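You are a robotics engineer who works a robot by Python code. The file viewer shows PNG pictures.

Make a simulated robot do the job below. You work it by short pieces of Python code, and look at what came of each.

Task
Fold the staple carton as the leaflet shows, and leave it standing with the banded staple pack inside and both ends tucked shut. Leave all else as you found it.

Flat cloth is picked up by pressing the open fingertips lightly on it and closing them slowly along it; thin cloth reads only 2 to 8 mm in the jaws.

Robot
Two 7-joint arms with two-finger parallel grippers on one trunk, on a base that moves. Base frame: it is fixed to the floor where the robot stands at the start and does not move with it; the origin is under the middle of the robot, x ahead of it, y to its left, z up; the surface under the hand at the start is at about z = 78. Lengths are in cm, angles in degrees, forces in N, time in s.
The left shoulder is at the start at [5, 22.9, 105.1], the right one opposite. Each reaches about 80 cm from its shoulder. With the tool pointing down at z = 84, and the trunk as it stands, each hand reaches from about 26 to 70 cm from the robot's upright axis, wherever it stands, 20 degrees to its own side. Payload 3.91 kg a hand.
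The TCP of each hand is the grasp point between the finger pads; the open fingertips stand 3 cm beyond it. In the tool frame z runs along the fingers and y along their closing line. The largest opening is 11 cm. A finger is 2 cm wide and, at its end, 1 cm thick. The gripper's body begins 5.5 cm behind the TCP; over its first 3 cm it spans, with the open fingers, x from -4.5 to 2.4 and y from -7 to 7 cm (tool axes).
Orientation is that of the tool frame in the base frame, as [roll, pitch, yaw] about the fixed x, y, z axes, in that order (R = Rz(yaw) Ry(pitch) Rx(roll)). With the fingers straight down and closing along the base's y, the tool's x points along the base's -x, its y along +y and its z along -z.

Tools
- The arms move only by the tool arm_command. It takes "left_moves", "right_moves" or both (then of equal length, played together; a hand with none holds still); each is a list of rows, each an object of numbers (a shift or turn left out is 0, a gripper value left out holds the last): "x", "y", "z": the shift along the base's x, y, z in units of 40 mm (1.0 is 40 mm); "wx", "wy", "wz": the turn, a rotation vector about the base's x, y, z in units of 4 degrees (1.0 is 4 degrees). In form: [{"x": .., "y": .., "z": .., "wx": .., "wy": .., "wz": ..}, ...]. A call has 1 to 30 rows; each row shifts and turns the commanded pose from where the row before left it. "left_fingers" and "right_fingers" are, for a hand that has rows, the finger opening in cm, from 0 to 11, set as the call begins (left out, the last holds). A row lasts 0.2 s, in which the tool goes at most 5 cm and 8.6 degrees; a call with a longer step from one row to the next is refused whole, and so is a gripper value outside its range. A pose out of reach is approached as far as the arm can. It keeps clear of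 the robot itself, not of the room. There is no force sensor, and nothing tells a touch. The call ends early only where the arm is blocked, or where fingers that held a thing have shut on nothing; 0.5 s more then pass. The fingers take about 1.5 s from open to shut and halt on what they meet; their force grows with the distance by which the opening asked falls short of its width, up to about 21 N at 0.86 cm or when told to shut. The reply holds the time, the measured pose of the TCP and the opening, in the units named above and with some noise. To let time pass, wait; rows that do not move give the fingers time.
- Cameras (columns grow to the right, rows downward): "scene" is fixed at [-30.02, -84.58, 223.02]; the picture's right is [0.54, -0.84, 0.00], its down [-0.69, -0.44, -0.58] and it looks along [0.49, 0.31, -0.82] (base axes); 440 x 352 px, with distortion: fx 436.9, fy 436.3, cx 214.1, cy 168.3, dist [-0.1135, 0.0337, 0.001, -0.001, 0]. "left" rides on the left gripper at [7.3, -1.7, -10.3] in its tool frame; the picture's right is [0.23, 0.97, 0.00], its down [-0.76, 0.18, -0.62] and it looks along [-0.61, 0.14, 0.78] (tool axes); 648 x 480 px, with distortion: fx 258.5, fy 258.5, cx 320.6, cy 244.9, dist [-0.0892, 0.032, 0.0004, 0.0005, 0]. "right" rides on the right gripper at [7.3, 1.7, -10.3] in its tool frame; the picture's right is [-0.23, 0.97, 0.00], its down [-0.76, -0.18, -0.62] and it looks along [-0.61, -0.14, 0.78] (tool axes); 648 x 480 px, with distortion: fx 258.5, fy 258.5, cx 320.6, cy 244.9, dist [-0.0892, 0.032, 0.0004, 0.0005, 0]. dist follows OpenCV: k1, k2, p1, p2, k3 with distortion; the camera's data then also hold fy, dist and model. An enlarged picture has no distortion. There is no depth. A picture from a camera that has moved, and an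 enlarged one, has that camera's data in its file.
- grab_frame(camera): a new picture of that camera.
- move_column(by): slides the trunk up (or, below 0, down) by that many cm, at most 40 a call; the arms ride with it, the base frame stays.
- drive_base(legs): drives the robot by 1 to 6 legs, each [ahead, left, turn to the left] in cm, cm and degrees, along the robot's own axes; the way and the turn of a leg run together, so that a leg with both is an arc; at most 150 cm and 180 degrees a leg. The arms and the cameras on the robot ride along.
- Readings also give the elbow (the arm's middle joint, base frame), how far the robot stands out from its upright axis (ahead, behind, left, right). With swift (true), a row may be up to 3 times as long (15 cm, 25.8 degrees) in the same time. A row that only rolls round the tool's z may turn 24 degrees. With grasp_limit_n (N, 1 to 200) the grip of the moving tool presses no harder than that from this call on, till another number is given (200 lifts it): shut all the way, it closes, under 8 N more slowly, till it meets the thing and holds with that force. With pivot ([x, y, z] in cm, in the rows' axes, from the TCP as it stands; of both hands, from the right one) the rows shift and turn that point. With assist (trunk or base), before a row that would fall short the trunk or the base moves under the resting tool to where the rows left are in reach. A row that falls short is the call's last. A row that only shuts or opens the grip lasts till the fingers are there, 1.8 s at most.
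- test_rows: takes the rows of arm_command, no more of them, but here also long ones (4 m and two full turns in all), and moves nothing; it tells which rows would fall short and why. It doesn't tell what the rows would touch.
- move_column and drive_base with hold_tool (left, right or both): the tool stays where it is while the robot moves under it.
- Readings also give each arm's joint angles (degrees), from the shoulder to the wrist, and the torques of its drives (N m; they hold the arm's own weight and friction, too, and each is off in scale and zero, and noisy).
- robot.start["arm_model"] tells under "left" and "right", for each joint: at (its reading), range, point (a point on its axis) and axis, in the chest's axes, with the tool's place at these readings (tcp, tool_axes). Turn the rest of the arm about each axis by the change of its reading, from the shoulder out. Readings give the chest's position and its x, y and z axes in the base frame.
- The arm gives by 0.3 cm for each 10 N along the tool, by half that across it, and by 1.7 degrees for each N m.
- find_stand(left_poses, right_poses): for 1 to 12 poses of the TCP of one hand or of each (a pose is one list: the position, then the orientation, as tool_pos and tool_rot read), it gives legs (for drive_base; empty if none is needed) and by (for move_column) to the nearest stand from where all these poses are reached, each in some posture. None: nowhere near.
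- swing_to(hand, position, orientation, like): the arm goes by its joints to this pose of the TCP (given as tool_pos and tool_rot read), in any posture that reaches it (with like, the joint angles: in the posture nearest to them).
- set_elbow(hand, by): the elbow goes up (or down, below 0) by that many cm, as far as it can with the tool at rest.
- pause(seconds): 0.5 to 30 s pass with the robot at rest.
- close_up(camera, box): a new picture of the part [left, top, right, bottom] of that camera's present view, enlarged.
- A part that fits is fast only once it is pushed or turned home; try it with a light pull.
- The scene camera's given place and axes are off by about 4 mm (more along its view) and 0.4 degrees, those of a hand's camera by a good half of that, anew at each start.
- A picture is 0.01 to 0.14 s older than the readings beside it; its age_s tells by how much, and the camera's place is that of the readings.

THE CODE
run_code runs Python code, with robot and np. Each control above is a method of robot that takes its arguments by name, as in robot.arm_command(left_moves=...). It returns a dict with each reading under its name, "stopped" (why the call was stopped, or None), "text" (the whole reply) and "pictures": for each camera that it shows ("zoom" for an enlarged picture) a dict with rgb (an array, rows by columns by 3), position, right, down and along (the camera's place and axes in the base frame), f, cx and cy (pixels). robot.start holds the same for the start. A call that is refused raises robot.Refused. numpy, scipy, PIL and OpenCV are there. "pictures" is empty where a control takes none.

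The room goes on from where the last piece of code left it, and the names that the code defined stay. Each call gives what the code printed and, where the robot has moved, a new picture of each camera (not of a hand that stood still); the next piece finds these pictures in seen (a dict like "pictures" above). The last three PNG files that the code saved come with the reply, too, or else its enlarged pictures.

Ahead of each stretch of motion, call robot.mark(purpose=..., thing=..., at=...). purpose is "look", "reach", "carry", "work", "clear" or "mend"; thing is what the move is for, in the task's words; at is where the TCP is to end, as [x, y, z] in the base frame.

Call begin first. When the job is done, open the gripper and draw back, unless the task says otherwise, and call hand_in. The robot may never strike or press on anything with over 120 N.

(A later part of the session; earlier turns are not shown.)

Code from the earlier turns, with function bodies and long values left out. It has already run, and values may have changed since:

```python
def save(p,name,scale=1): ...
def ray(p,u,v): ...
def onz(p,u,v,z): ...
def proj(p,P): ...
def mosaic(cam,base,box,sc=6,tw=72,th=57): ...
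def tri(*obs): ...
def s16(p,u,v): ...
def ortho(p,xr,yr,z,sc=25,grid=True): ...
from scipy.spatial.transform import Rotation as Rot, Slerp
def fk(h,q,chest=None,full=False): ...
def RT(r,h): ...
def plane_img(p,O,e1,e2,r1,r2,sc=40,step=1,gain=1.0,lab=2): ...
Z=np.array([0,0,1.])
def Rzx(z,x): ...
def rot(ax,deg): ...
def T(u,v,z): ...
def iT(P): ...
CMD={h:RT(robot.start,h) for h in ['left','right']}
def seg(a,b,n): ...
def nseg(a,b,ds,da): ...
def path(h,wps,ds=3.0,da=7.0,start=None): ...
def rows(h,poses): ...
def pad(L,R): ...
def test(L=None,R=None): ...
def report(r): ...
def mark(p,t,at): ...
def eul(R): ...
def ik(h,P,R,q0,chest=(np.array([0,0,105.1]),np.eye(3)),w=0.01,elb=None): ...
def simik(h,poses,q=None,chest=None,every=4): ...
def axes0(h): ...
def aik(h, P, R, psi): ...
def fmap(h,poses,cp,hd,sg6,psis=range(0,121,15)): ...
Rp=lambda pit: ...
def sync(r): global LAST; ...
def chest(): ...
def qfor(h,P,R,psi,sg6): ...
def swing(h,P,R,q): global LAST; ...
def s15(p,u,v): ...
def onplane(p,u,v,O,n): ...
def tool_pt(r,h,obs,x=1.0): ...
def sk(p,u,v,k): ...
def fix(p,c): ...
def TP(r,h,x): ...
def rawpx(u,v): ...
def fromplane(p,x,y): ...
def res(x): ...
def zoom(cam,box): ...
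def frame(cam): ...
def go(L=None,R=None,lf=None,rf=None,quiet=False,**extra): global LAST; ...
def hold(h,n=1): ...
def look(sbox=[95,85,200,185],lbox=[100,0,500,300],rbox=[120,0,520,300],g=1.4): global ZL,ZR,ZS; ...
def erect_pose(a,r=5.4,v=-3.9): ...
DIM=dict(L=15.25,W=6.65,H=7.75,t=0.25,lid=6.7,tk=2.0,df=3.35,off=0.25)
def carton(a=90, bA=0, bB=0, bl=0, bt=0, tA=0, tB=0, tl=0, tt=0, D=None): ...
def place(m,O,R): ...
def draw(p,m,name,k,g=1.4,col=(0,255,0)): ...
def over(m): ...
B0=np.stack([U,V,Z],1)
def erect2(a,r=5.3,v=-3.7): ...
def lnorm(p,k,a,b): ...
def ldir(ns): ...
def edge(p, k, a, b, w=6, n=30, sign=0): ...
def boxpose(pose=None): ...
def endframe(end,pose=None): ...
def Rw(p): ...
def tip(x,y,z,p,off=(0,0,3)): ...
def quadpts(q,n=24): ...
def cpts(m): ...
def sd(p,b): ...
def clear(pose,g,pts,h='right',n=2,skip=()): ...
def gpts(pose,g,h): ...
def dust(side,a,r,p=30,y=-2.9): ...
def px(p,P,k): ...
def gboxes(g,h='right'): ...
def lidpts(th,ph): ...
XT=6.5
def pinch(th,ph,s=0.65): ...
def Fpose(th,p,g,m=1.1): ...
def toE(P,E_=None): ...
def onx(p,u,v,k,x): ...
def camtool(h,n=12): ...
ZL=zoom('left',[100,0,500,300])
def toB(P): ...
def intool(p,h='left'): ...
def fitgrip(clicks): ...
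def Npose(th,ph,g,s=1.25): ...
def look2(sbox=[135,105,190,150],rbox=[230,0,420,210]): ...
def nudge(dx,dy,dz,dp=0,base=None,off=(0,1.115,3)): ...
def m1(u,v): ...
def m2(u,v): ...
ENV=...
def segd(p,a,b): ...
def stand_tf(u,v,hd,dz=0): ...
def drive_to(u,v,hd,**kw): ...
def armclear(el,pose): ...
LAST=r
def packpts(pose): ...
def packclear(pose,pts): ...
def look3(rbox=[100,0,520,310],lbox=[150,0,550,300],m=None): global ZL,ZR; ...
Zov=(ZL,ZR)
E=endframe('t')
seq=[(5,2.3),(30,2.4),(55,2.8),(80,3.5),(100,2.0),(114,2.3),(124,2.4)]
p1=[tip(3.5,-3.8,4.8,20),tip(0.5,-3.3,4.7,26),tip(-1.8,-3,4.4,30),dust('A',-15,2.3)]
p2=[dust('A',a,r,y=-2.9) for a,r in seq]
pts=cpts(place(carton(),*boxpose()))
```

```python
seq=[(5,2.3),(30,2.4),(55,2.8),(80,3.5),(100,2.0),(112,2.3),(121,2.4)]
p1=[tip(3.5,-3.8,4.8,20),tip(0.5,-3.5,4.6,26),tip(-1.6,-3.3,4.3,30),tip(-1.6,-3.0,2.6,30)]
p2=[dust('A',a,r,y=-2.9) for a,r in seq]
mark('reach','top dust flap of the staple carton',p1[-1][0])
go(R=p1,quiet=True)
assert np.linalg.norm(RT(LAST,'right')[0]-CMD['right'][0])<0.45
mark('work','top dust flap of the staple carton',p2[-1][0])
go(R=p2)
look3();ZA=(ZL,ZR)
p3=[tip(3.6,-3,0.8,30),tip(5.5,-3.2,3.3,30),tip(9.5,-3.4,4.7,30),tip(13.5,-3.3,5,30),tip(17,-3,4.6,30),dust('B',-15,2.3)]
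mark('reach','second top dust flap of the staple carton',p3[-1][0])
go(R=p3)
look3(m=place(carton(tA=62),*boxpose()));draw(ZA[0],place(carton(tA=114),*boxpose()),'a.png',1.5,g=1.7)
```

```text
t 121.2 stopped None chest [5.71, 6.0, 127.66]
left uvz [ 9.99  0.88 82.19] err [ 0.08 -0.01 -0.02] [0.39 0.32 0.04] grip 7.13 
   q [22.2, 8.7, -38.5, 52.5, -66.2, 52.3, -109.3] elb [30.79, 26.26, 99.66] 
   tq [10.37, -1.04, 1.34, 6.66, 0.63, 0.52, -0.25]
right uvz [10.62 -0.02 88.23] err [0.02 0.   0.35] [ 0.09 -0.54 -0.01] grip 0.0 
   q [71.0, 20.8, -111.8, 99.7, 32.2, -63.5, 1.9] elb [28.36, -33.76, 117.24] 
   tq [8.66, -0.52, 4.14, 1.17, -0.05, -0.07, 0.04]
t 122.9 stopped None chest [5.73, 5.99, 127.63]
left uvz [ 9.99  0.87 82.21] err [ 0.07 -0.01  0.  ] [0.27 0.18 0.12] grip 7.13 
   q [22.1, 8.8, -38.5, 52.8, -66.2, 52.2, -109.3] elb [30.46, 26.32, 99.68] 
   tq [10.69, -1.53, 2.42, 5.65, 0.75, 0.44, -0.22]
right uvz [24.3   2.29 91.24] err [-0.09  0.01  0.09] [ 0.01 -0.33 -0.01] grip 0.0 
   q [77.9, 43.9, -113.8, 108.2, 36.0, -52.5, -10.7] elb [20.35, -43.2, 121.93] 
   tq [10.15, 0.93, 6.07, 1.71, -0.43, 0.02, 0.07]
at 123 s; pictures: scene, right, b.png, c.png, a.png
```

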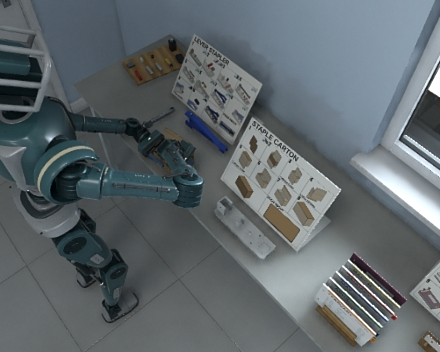

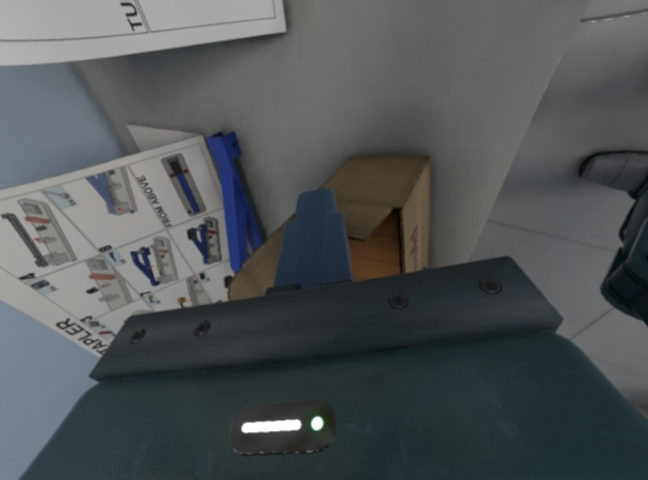

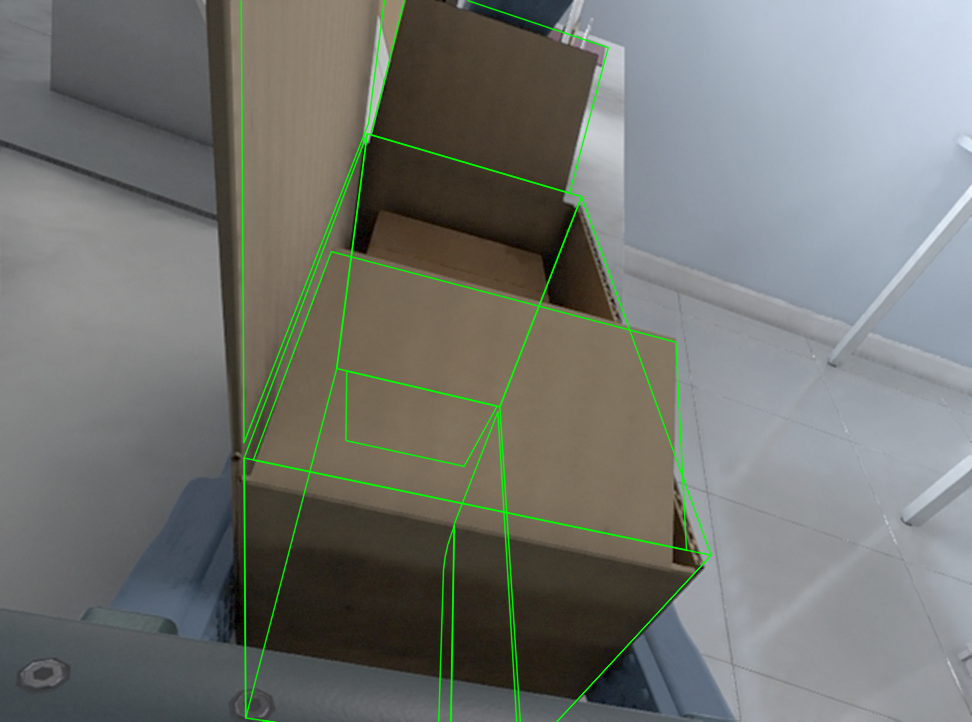

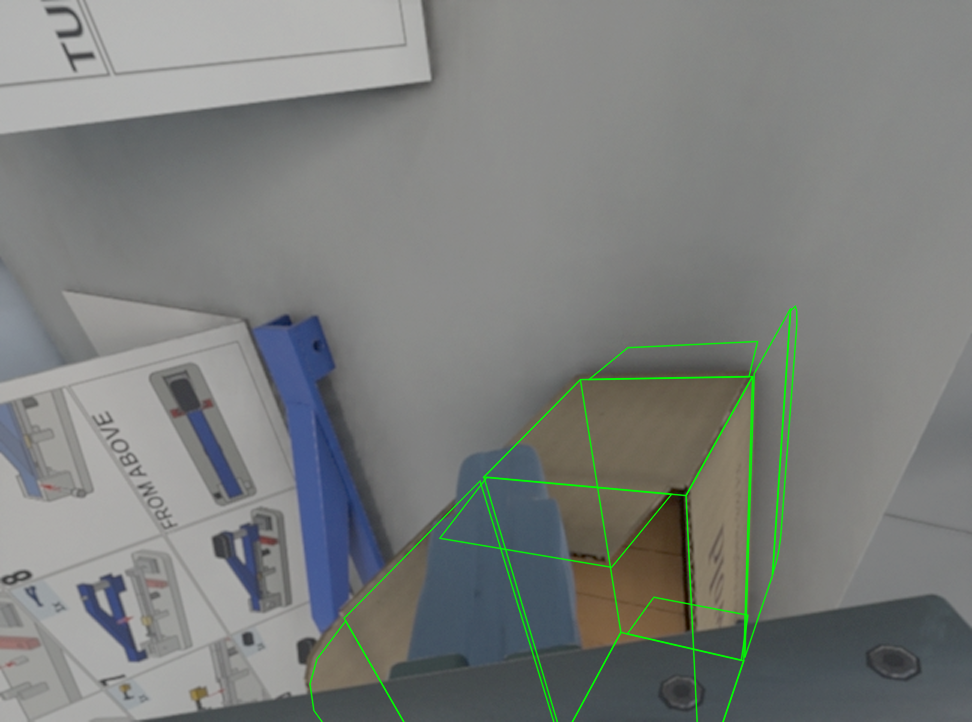

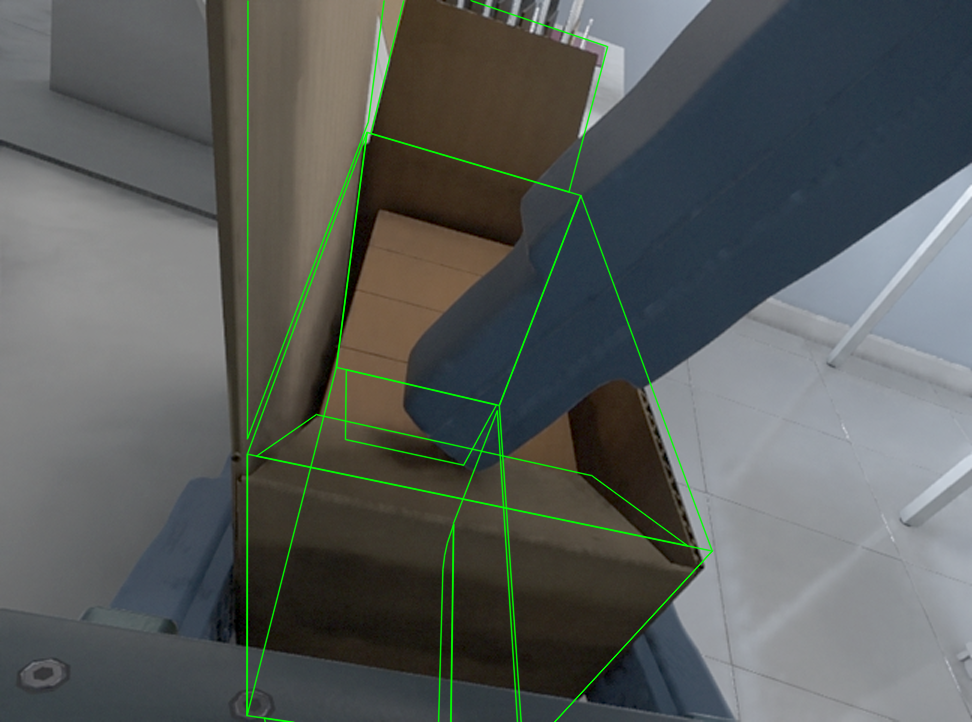

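```python
p2=[dust('B',a,r,y=-3.0) for a,r in seq]
mark('work','second top dust flap of the staple carton',p2[-1][0])
go(R=p2)
look3();ZB=(ZL,ZR)
DIM['H']=7.63;DIM['lid']=6.7
E=endframe('t');print(iT(E[0]))
pR=[tip(11.6,-3.1,0.9,30),tip(10,-3.2,3.8,26),tip(9,-3.1,6,20),tip(8,-2.8,8.3,14),tip(7,-1.8,10,8),tip(XT,-0.1,10,4),tip(XT,0.2,8.8,4),pinch(-2,6)]
pts=cpts(place(carton(tA=60,tB=60,tl=-2),*boxpose()));pts.update(gpts(RT(LAST,'left'),7.2,'left'));pts.update(ENV)
print([clear(p,2,pts,n=1)[0] for p in pR])
fold=[pinch(-2-13*k/12,6+100*k/12) for k in range(1,13)]
print([clear(p,0.2,pts,n=1,skip=('tl','tt'))[0] for p in fold])
test(R=pR+fold)
mark('reach','top tuck flap of the staple carton',pR[-1][0])
go(R=pR[:2],quiet=True)
go(R=pR[2:],rf=2.0)
look3(m=place(carton(tA=60,tB=60,tl=-2),*boxpose()),rbox=[160,40,500,290]);draw(ZB[0],place(carton(tA=60,tB=114),*boxpose()),'a.png',1.5,g=1.7)
```

```text
t 124.5 stopped None chest [5.7, 6.0, 127.63]
left uvz [ 9.97  0.88 82.2 ] err [ 0.08  0.01 -0.01] [0.27 0.16 0.22] grip 7.17 
   q [22.1, 8.8, -38.5, 52.7, -66.2, 52.1, -109.4] elb [30.55, 26.48, 99.6] 
   tq [9.93, -1.16, 2.75, 5.63, 0.68, 0.16, -0.43]
right uvz [19.3   1.56 87.99] err [0.18 0.09 0.09] [ 0.01 -0.33 -0.01] grip 0.0 
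   q [73.0, 34.8, -113.7, 104.0, 31.4, -55.5, -3.8] elb [23.57, -40.17, 119.34] 
   tq [9.65, 1.17, 5.27, 1.77, -0.22, 0.1, -0.01]
[ 6.81  3.78 85.89]
[(-0.25, 'tB', 'tip+'), (1.56, 'tl', 'tip-'), (1.44, 'tl', 'tip-'), (1.16, 'tt', 'tip-'), (1.34, 'tt', 'tip-'), (1.27, 'tt', 'tip-'), (0.89, 'tt', 'tip-'), (0.89, 'tt', 'tip-')]
[(6.27, 'tA', 'tip+'), (6.14, 'tA', 'tip+'), (5.99, 'tA', 'tip+'), (5.85, 'tA', 'tip+'), (5.7, 'tA', 'tip+'), (5.56, 'tA', 'tip+'), (5.43, 'tA', 'tip+'), (5.32, 'tA', 'tip+'), (4.55, 'tA', 'body'), (3.38, 'tA', 'body'), (2.34, 'tA', 'body'), (1.14, 'front', 'body')]
every row is in reach
t 127.7 stopped None chest [5.84, 6.04, 127.72]
left uvz [ 9.96  0.88 82.21] err [0.08 0.02 0.  ] [0.17 0.08 0.11] grip 7.18 
   q [22.2, 8.4, -38.3, 51.8, -66.0, 52.5, -110.2] elb [30.59, 26.01, 100.11] 
   tq [9.97, -0.81, 1.85, 5.37, 0.49, 0.18, -0.31]
right uvz [12.9   5.22 96.54] err [0.25 0.2  0.03] [ 0.06  0.11 -0.12] grip 2.0 
   q [83.6, 18.6, -103.6, 81.3, 83.0, -71.6, -35.3] elb [30.47, -33.42, 124.06] 
   tq [13.93, 0.18, 6.48, 0.67, -0.06, 0.08, 0.05]
at 128 s; pictures: scene, right, b.png, c.png, a.png
```

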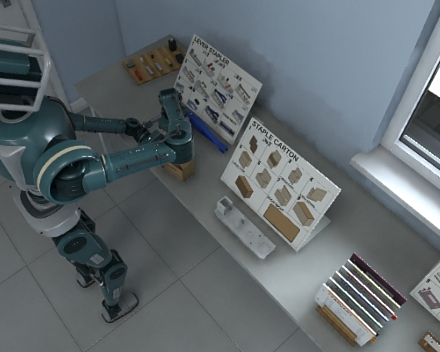

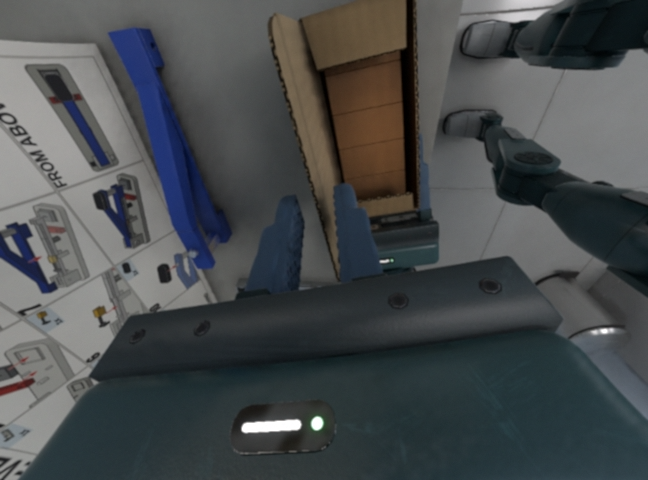

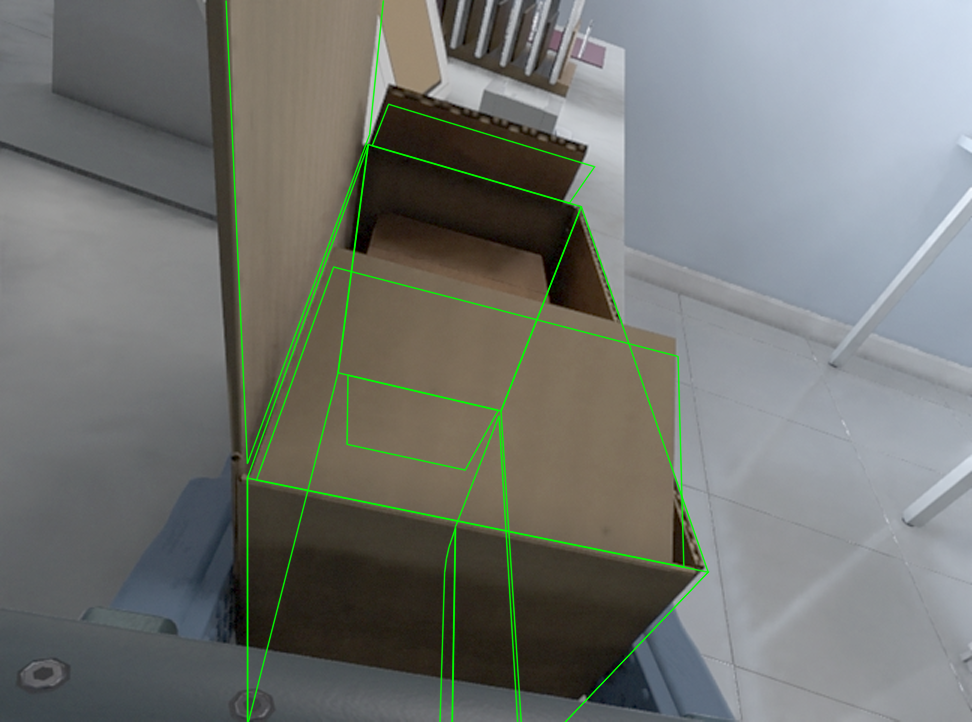

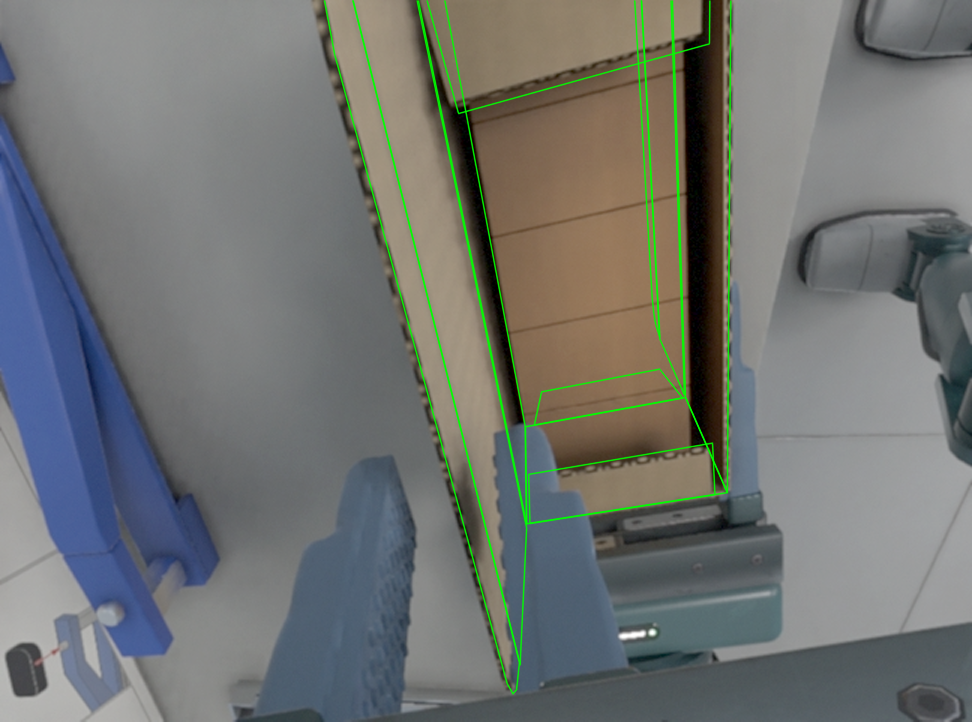

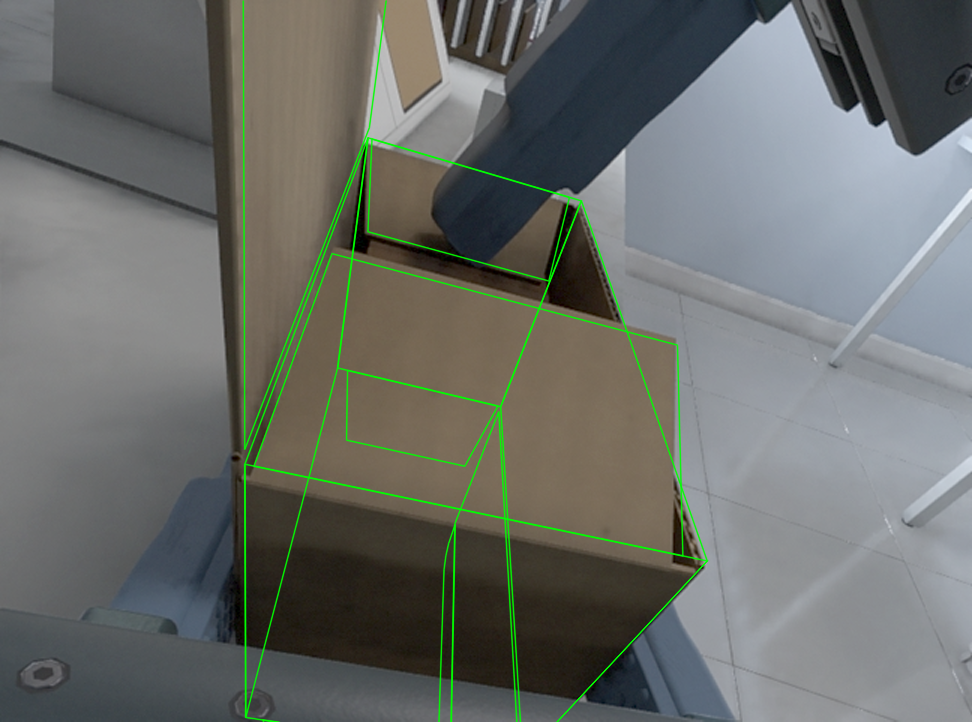

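```python
DIM['lid']=6.5
fold=[pinch(-2-13*k/12,6+100*k/12,0.85) for k in range(1,13)]
DIM['lid']=6.7
mark('work','top tuck flap of the staple carton',fold[-1][0])
go(R=hold('right'),rf=0,grasp_limit_n=12,quiet=True)
assert LAST['right_grip_width']<0.4
go(R=fold)
ZF=zoom('right',[160,40,500,290])
way=[(0.5,6.8,84),(0.1,6.85,76),(-0.2,6.85,68),(-0.3,6.85,60),(-0.4,6.8,52),(-0.4,6.65,44),(-0.4,6.25,36),(-0.4,5.55,28),(-0.5,5.15,20)]
pR=[tip(XT,y,z,p) for y,z,p in way]
mark('reach','top lid of the staple carton',pR[-1][0])
go(R=pR,rf=3.2,grasp_limit_n=200)
look3(m=place(carton(tA=58,tB=58,tl=-2,tt=54),*boxpose()),rbox=[180,0,520,270]);draw(ZF,{},'a.png',1.5,g=1.7)
```

```text
t 131.7 stopped None chest [5.74, 6.11, 127.71]
left uvz [ 9.98  0.8  82.22] err [0.   0.02 0.01] [ 0.08  0.28 -0.07] grip 7.18 
   q [22.3, 8.5, -38.3, 52.0, -65.9, 52.6, -109.8] elb [30.67, 25.99, 99.94] 
   tq [8.9, -0.65, 1.74, 5.01, 0.54, 0.7, -0.42]
right uvz [13.44  2.92 92.75] err [0.14 0.1  0.27] [ 0.09 -0.6   0.48] grip 0.13 
   q [58.1, 22.3, -122.5, 92.8, -45.9, -85.0, 37.3] elb [24.65, -34.27, 111.37] 
   tq [9.03, 0.82, 4.68, 0.89, 0.01, -0.41, 0.05]
t 134.5 stopped None chest [5.75, 6.1, 127.76]
left uvz [ 9.97  0.76 82.23] err [-0.03  0.04  0.02] [-0.04  0.02  0.1 ] grip 7.18 
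   q [22.1, 8.5, -38.2, 52.1, -65.9, 52.5, -110.2] elb [30.4, 26.23, 99.67] 
   tq [8.67, -0.61, 1.57, 5.16, 0.4, 0.46, -0.27]
right uvz [13.41  3.56 93.79] err [ 0.12  0.01 -0.1 ] [ 0.25 -0.01  0.18] grip 3.25 
   q [82.5, 24.0, -110.0, 96.8, 59.3, -61.1, -15.8] elb [28.76, -35.89, 123.19] 
   tq [12.07, 0.51, 6.37, 1.13, -0.29, 0.05, 0.04]
at 135 s; pictures: scene, right, b.png, c.png, a.png
```

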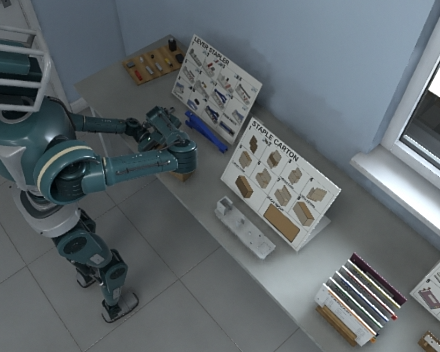

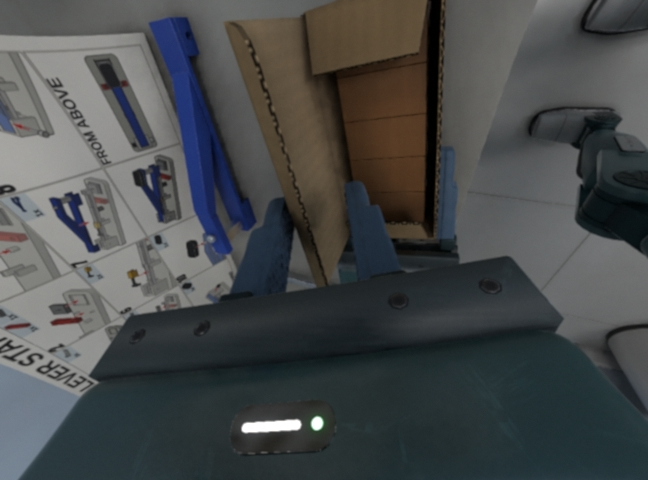

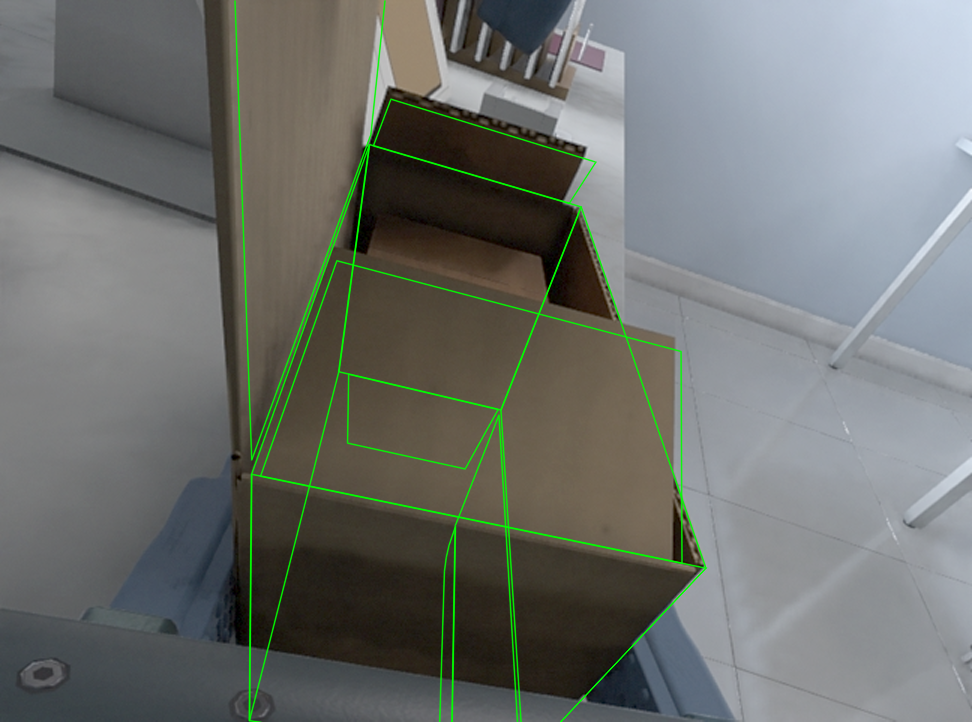

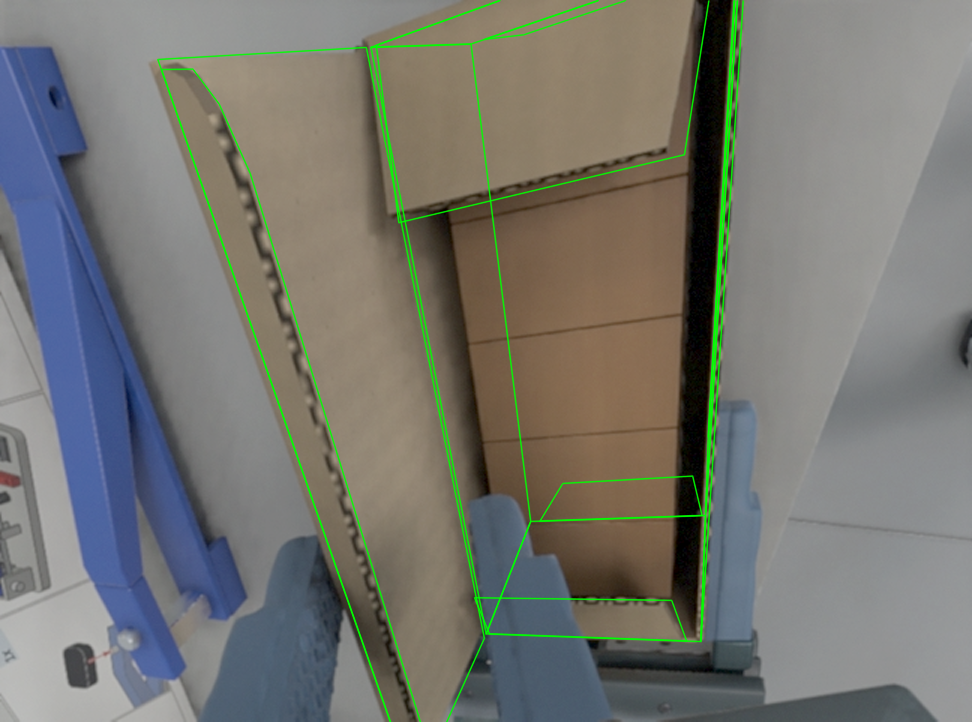

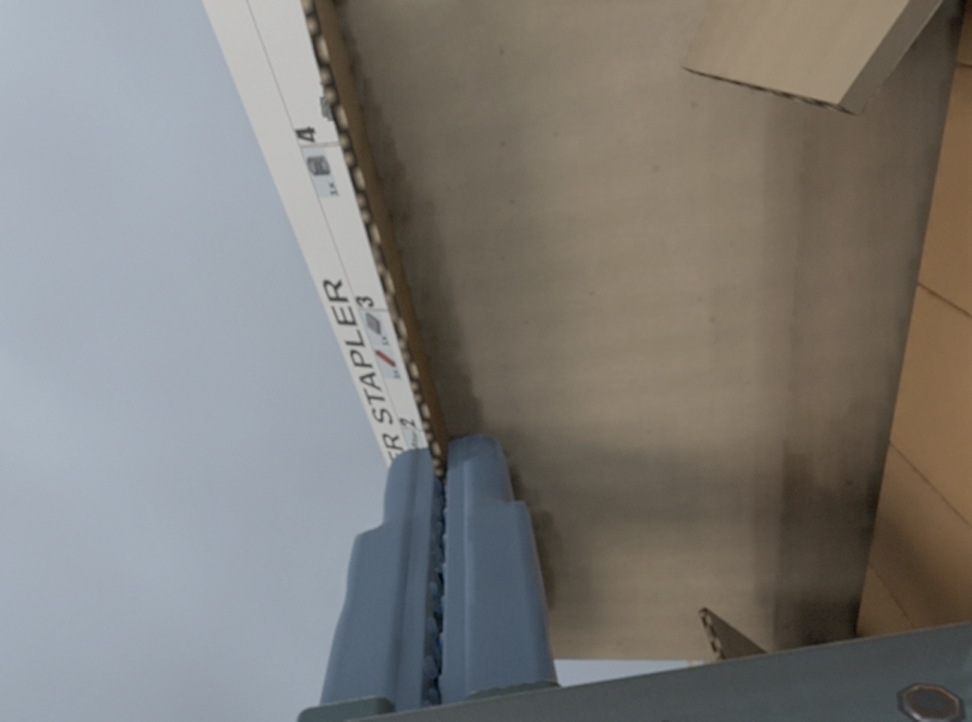

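```python
def wforce(h='right',r=None):
    r=r or LAST;q=r[h+'_joint angles'];P,R=RT(r,h);ch=(np.array(r['chest position']),np.array(r['chest axes']).T);A=[]
    R0_=fk(h,q,ch)[1]
    for i in [4,5]:
        q2=list(q);q2[i]+=0.5;a=Rot.from_matrix(fk(h,q2,ch)[1]@R0_.T).as_rotvec();A.append(a/np.linalg.norm(a))
    A=np.array(A);tau=np.array(r[h+'_joint torques'][4:6])+A@np.cross(R[:,2],-Z)*0.9
    J=np.array([[a@np.cross(R[:,2]*0.22,R[:,k]) for k in (0,1)] for a in A])
    return -np.linalg.solve(J,tau)
print(wforce())
mark('work','top lid of the staple carton',Fpose(90,20,3.2)[0])
go(R=[Fpose(th,p,3.25,1.2) for th,p in [(6,19),(14,18),(20,17)]]);print(wforce())
look3(rbox=[180,0,520,270]);draw(ZL,{},'a.png',1.5,g=1.7)
if abs(wforce()[1])<4:
    go(R=[Fpose(26,16,3.25,1.2)]);print(wforce())
look3(rbox=[180,0,520,270])
```

```text
[-0.2   0.12]
t 135.5 stopped None chest [5.75, 6.1, 127.76]
left uvz [ 9.91  0.93 82.19] err [ 0.14  0.05 -0.02] [ 0.02 -0.33 -0.04] grip 7.18 
   q [22.1, 8.5, -38.2, 52.1, -65.9, 52.6, -110.5] elb [30.2, 26.23, 99.7] 
   tq [8.74, 0.12, 1.73, 5.19, 0.38, 0.08, -0.02]
right uvz [13.9   1.03 93.83] err [ 0.13 -0.03  0.02] [-0.29 -0.36 -0.12] grip 3.29 
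   q [82.5, 25.5, -110.2, 101.2, 60.0, -63.7, -13.8] elb [28.19, -36.49, 123.38] 
   tq [11.41, -0.45, 6.11, 2.09, 0.18, 0.15, 0.04]
[ 0.91 -1.93]
t 136.1 stopped None chest [5.75, 6.1, 127.76]
left uvz [ 9.92  0.87 82.2 ] err [ 0.09  0.06 -0.01] [-0.13 -0.61 -0.27] grip 7.18 
   q [22.1, 8.5, -38.2, 52.2, -66.0, 52.6, -110.8] elb [30.2, 26.23, 99.7] 
   tq [9.0, 0.35, 2.01, 4.6, 0.55, -0.09, 0.09]
right uvz [13.87  0.74 93.8 ] err [0.35 0.03 0.16] [-0.12 -0.58 -0.32] grip 3.33 
   q [82.5, 25.5, -110.0, 101.1, 61.1, -64.1, -14.2] elb [28.19, -36.49, 123.38] 
   tq [8.76, -1.06, 4.64, 3.21, 0.88, 0.21, 0.03]
[ 2.03 -5.24]
at 136 s; pictures: scene, right, left, a.png, b.png, c.png
```

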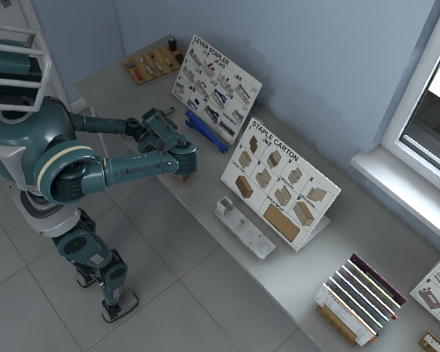

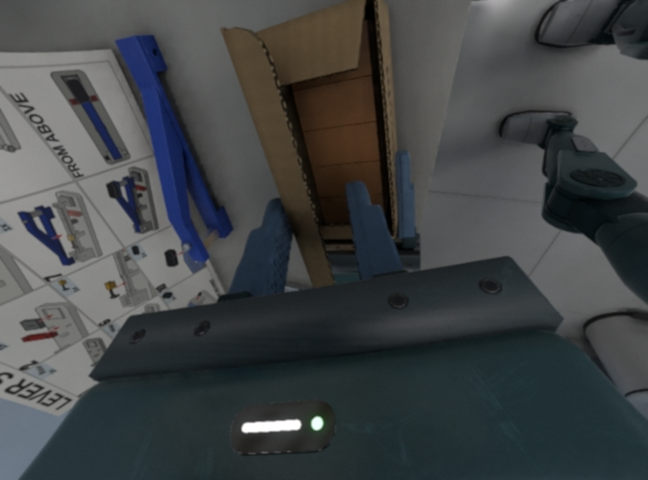

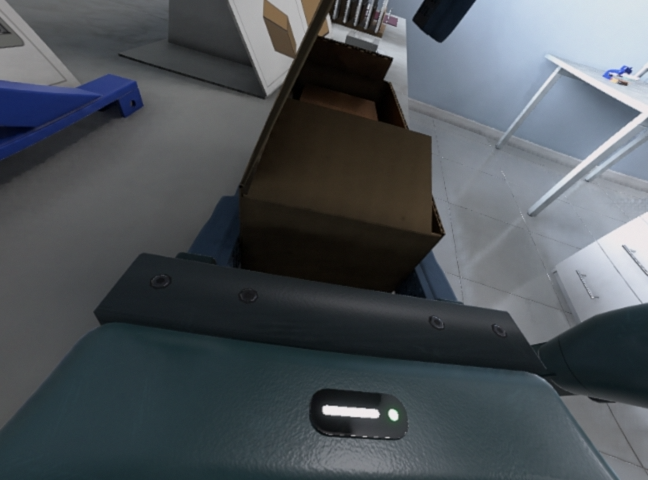

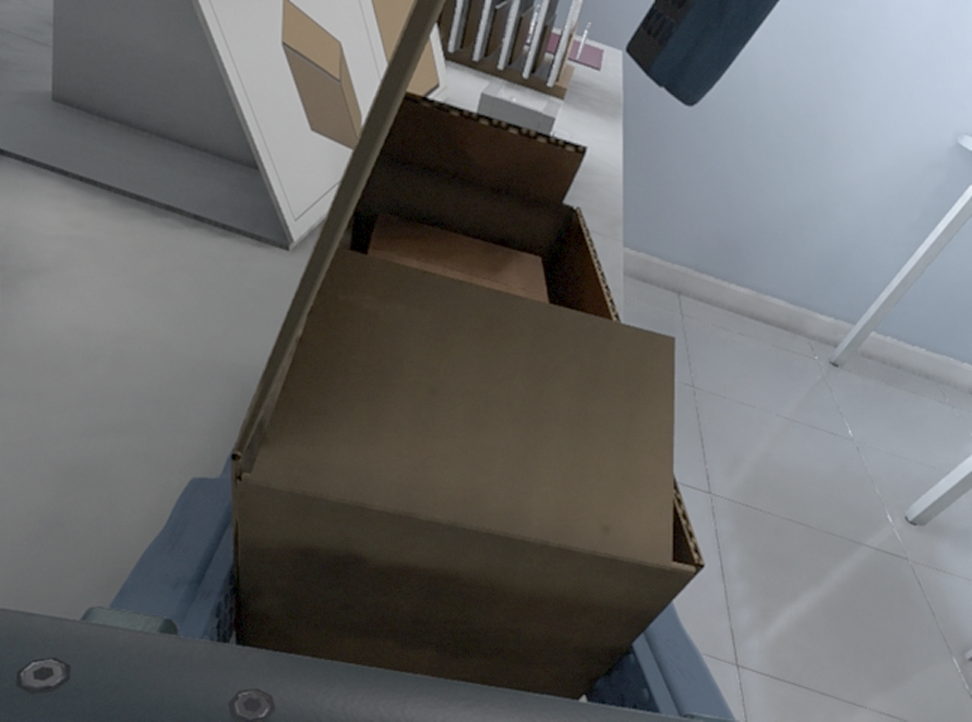

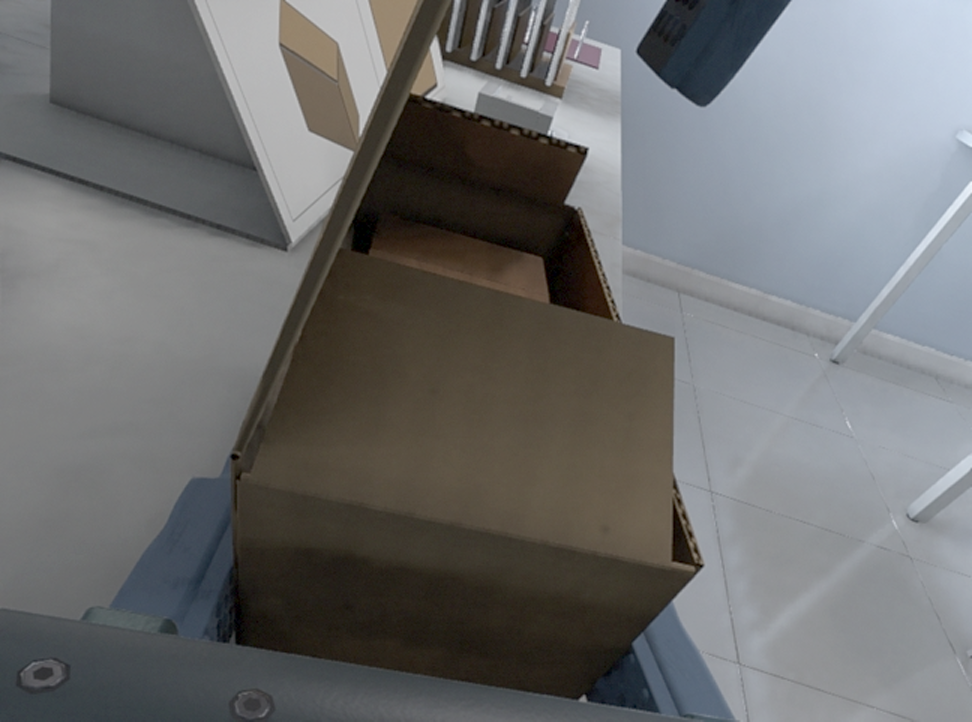

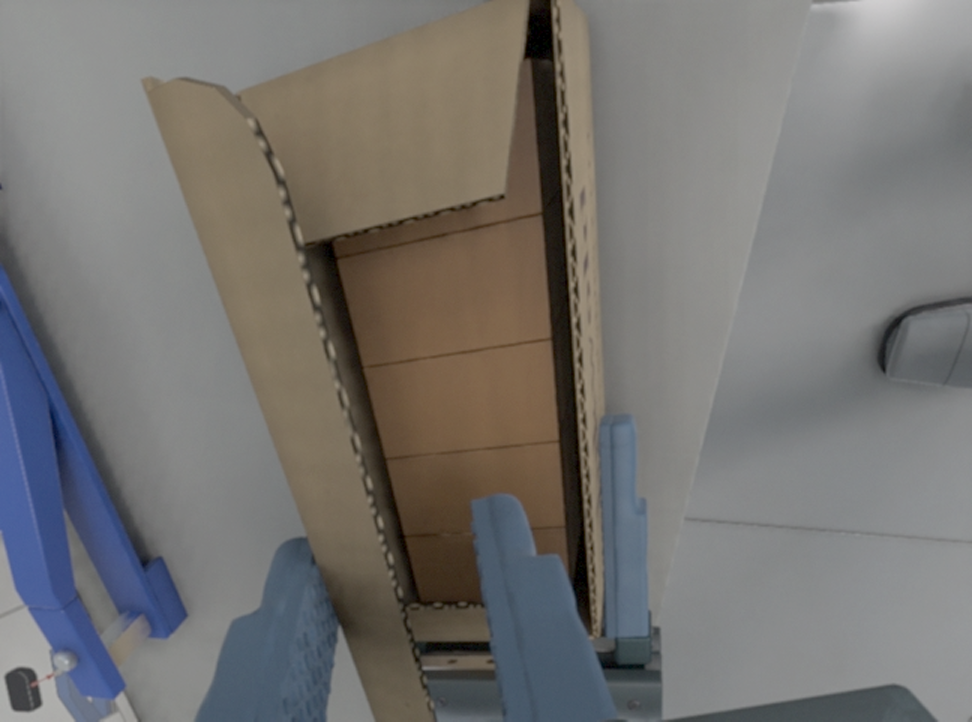

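```python
RH=Fpose(11,5,3.25,1.2)
def lpress(y,z,g=5,x=7.68,yaw=0):
    R=E[1]@rot(Z,yaw)@Rzx([0,np.cos(np.radians(g)),-np.sin(np.radians(g))],[0,0,1])
    return (E[0]+E[1]@np.array([x,y,z],float)-R@np.array([-1,0,3.]),R)
LT=CMD['left'];ex,ey,ez=E[1].T
w1=(LT[0]-7.3*ex+3*ez,LT[1])
pL=path('left',[(*w1,3),(*lpress(-8.5,1.5,9,-1.2,-62),4),(*lpress(-9.5,2.6,7,3.5,-31),4),(*lpress(-7,2.7,5,7.68,0),4),(*lpress(-4.4,2.4),2)])
pL2=path('left',[(*lpress(-4.4,0.05),3)],start=pL[-1])
BOX=boxpose(LT)
pts=cpts(place(carton(bA=90,bB=90,bl=90,bt=90,tA=57,tB=57,tl=11,tt=55),*BOX));pts.update(ENV);pts.update(gpts(RH,3.25,'right'))
print([clear(p,10,pts,'left',n=1)[0] for p in pL])
pR2=[Fpose(th,3,3.25,1.2) for th in [20,30,40,48,56]]
pts=gpts(pL2[-1],10,'left');print([clear(p,3.25,pts,n=1)[0] for p in pR2])
print(clear(pL2[-1],10,cpts(place(carton(bA=90,bB=90,bl=90,bt=90,tA=92,tB=92,tl=56,tt=55),*BOX)),'left',n=5))
test(pL+pL2,[RH]*len(pL+pL2)+pR2);simik('left',pL+pL2)
```

```text
[(1.59, 'A', 'fin-'), (1.6, 'A', 'tip+'), (2.21, 'A', 'tip+'), (2.0, 'tl', 'tip-'), (2.46, 'tl', 'tip-'), (3.19, 'A', 'tip-'), (3.85, 'tA', 'tip-'), (3.4, 'A', 'tip-'), (3.03, 'A', 'tip-'), (2.79, 'A', 'tip-'), (2.67, 'tA', 'tip-'), (2.28, 'tA', 'tip-'), (1.88, 'tA', 'tip-'), (1.5, 'tA', 'tip-'), (1.23, 'tB', 'tip+'), (0.73, 'tB', 'tip+'), (0.59, 'tA', 'tip-')]
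[(4.16, 'Htip-', 'tip+'), (3.85, 'Hfin-', 'tip+'), (3.49, 'Hfin-', 'tip+'), (3.18, 'Hfin-', 'tip+'), (2.95, 'Hfin-', 'tip+')]
[(0.07, 'tB', 'tip+'), (0.12, 'tA', 'tip-'), (0.23, 'front', 'tip+'), (0.82, 'tl', 'tip-'), (0.93, 'tt', 'fin-')]
left hand would fall short: row 10 (row 10: the arm would meet the robot's body; short by 0.8 cm and 4.0 degrees; another posture of the arm reaches the last pose; with assist the robot looks for a place from which the rows are in reach)
0 [  20.   13.  -38.   58.  -66.   53. -107.] 0.0 [ 30.  29. 100.]
4 [  4.  23. -34.  86. -68.  35. -97.] 0.01 [24. 36. 99.]
8 [-10.  16. -41. 101. -78.  -6. -97.] 0.01 [15. 35. 98.]
12 [ -8.  -5. -51.  85. -97. -46. -87.] 0.01 [13. 23. 97.]
16 [ 14. -12. -68.  63. -78. -77. -80.] 0.01 [22. 17. 99.]
19 [ 19. -12. -76.  56. -71. -81. -73.] 0.02 [ 24.  16. 100.]
at 136 s; pictures: scene
```

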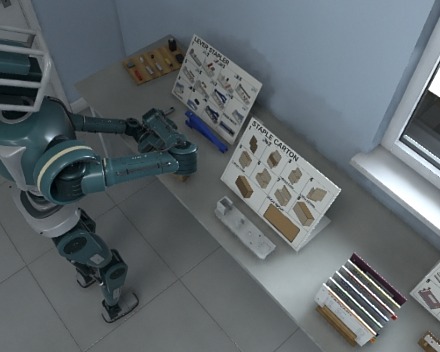

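```python
pts=cpts(place(carton(bA=90,bB=90,bl=90,bt=90,tA=57,tB=57,tl=11,tt=55),*BOX));pts.update(ENV);pts.update(gpts(RH,3.25,'right'))
cands=[]
for a,b,c in [((-7,1.8,9,-1.0,-62),(-6.8,2.3,7,3.8,-31),(-6.3,2.5,5,7.68,0)),((-7.5,1.9,9,0,-62),(-7.2,2.3,7,5.3,-31),(-6.0,2.5,5,7.68,0))]:
    pL=path('left',[(*w1,3),(*lpress(*a),4),(*lpress(*b),5),(*lpress(*c),5),(*lpress(-4.4,2.4),1)]);cands.append(pL)
    print([clear(p,10,pts,'left',n=1)[0] for p in pL])
    test(pL+pL2,[RH]*len(pL+pL2)+pR2)
```

```text
[(1.59, 'A', 'fin-'), (1.6, 'A', 'tip+'), (2.21, 'A', 'tip+'), (2.07, 'tl', 'tip-'), (2.27, 'tl', 'tip-'), (2.76, 'tl', 'tip-'), (3.47, 'tl', 'tip-'), (3.1, 'tl', 'tip-'), (2.84, 'tl', 'tip-'), (2.69, 'tl', 'tip-'), (2.45, 'tA', 'tip-'), (2.2, 'tA', 'tip-'), (1.94, 'tA', 'tip-'), (1.66, 'tA', 'tip-'), (1.35, 'tA', 'tip-'), (0.98, 'tB', 'tip+'), (0.7, 'tB', 'tip+'), (0.59, 'tA', 'tip-')]
left hand would fall short: row 12 (row 12: the arm would meet the robot's body; short by 1.2 cm and 6.0 degrees; another posture of the arm reaches the last pose; with assist the robot looks for a place from which the rows are in reach)
[(1.59, 'A', 'fin-'), (1.6, 'A', 'tip+'), (2.21, 'A', 'tip+'), (1.79, 'tl', 'tip-'), (1.78, 'tl', 'tip-'), (2.17, 'tl', 'tip-'), (2.82, 'tl', 'tip-'), (2.46, 'tl', 'tip-'), (2.24, 'tl', 'tip-'), (2.02, 'tA', 'tip-'), (1.7, 'tA', 'tip-'), (1.38, 'tA', 'tip-'), (1.28, 'tA', 'tip-'), (1.16, 'tA', 'tip-'), (1.02, 'tA', 'tip-'), (0.84, 'tA', 'tip-'), (0.69, 'tA', 'tip-'), (0.59, 'tA', 'tip-')]
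left hand would fall short: row 12 (row 12: the arm would meet the robot's body; short by 1.3 cm and 6.0 degrees; another posture of the arm reaches the last pose; with assist the robot looks for a place from which the rows are in reach)
at 136 s; pictures: scene
```

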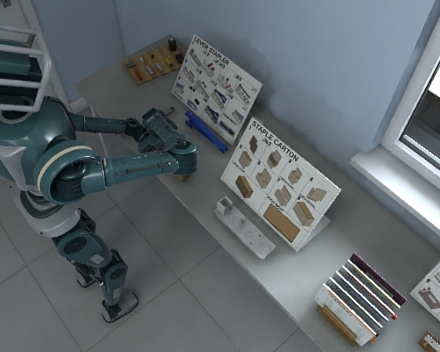

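```python
cands=[]
for ws in [[((-7.5,1.9,9,-2.5,-55),5),((-7.5,2.4,7,0,-20),5),((-6.8,2.6,5,4,0),3),((-5.5,2.5,5,7.68,0),2)],
           [((-7.5,1.9,9,0,-62),4),((-7.2,2.3,7,5.3,-31),8),((-6.0,2.5,5,7.68,0),8)],
           [((-7.5,1.9,18,0,-62),4),((-7.2,2.3,22,5.3,-31),5),((-6.0,2.5,12,7.68,0),5)],
           [((-8.5,1.9,9,1,-70),4),((-8,2.3,7,8,-45),5),((-5.5,2.5,5,7.68,0),7)]]:
    pL=path('left',[(*w1,3)]+[(*lpress(*a),n) for a,n in ws]+[(*lpress(-4.4,2.4),1)]);cands.append(pL)
    print(len(pL),min(clear(p,10,pts,'left',n=1)[0] for p in pL))
    test(pL+pL2,[RH])
```

```text
19 (0.59, 'tA', 'tip-')
left hand would fall short: row 11 (row 11: the arm would meet the robot's body; short by 0.4 cm and 3.0 degrees; another posture of the arm reaches the last pose; with assist the robot looks for a place from which the rows are in reach)
24 (0.59, 'tA', 'tip-')
left hand would fall short: row 16 (row 16: the arm would meet the robot's body; short by 0.4 cm and 3.0 degrees; another posture of the arm reaches the last pose; with assist the robot looks for a place from which the rows are in reach)
18 (0.59, 'tA', 'tip-')
every row is in reach
20 (0.4, 'tA', 'tip-')
every row is in reach
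at 136 s; pictures: scene
```

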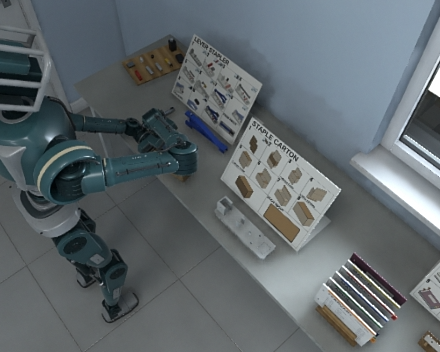

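```python
pL=cands[2];LPATH=pL
mark('reach','top dust flaps of the staple carton',pL2[-1][0])
go(R=path('right',[(*Fpose(17,11,3.25,1.2),1),(*RH,1)]),quiet=True)
go(L=hold('left'),lf=10,quiet=True)
go(L=pL)
look3(m=place(carton(tA=57,tB=57,tl=11,tt=55,bA=90,bB=90,bl=90,bt=90),*BOX),rbox=[130,0,570,300],lbox=[100,40,560,360])
```

```text
t 142.5 stopped None chest [5.76, 6.12, 127.73]
left uvz [15.52 -1.92 89.69] err [0.15 0.09 0.09] [-0.   -0.39 -0.31] grip 9.99 
   q [26.8, -8.7, -88.0, 63.6, -57.8, -89.0, -75.0] elb [28.27, 16.3, 100.55] 
   tq [7.8, -6.1, 2.1, 5.35, -0.83, -0.23, -0.06]
right uvz [13.66  2.25 94.46] err [-0.01  0.01  0.01] [-0.25  0.04  0.08] grip 3.26 
   q [83.8, 21.2, -107.9, 89.0, 79.4, -67.7, -28.9] elb [29.62, -34.59, 123.94] 
   tq [12.35, 0.04, 6.17, 0.7, 0.12, 0.05, -0.01]
at 143 s; pictures: scene, right, left, b.png, c.png
```

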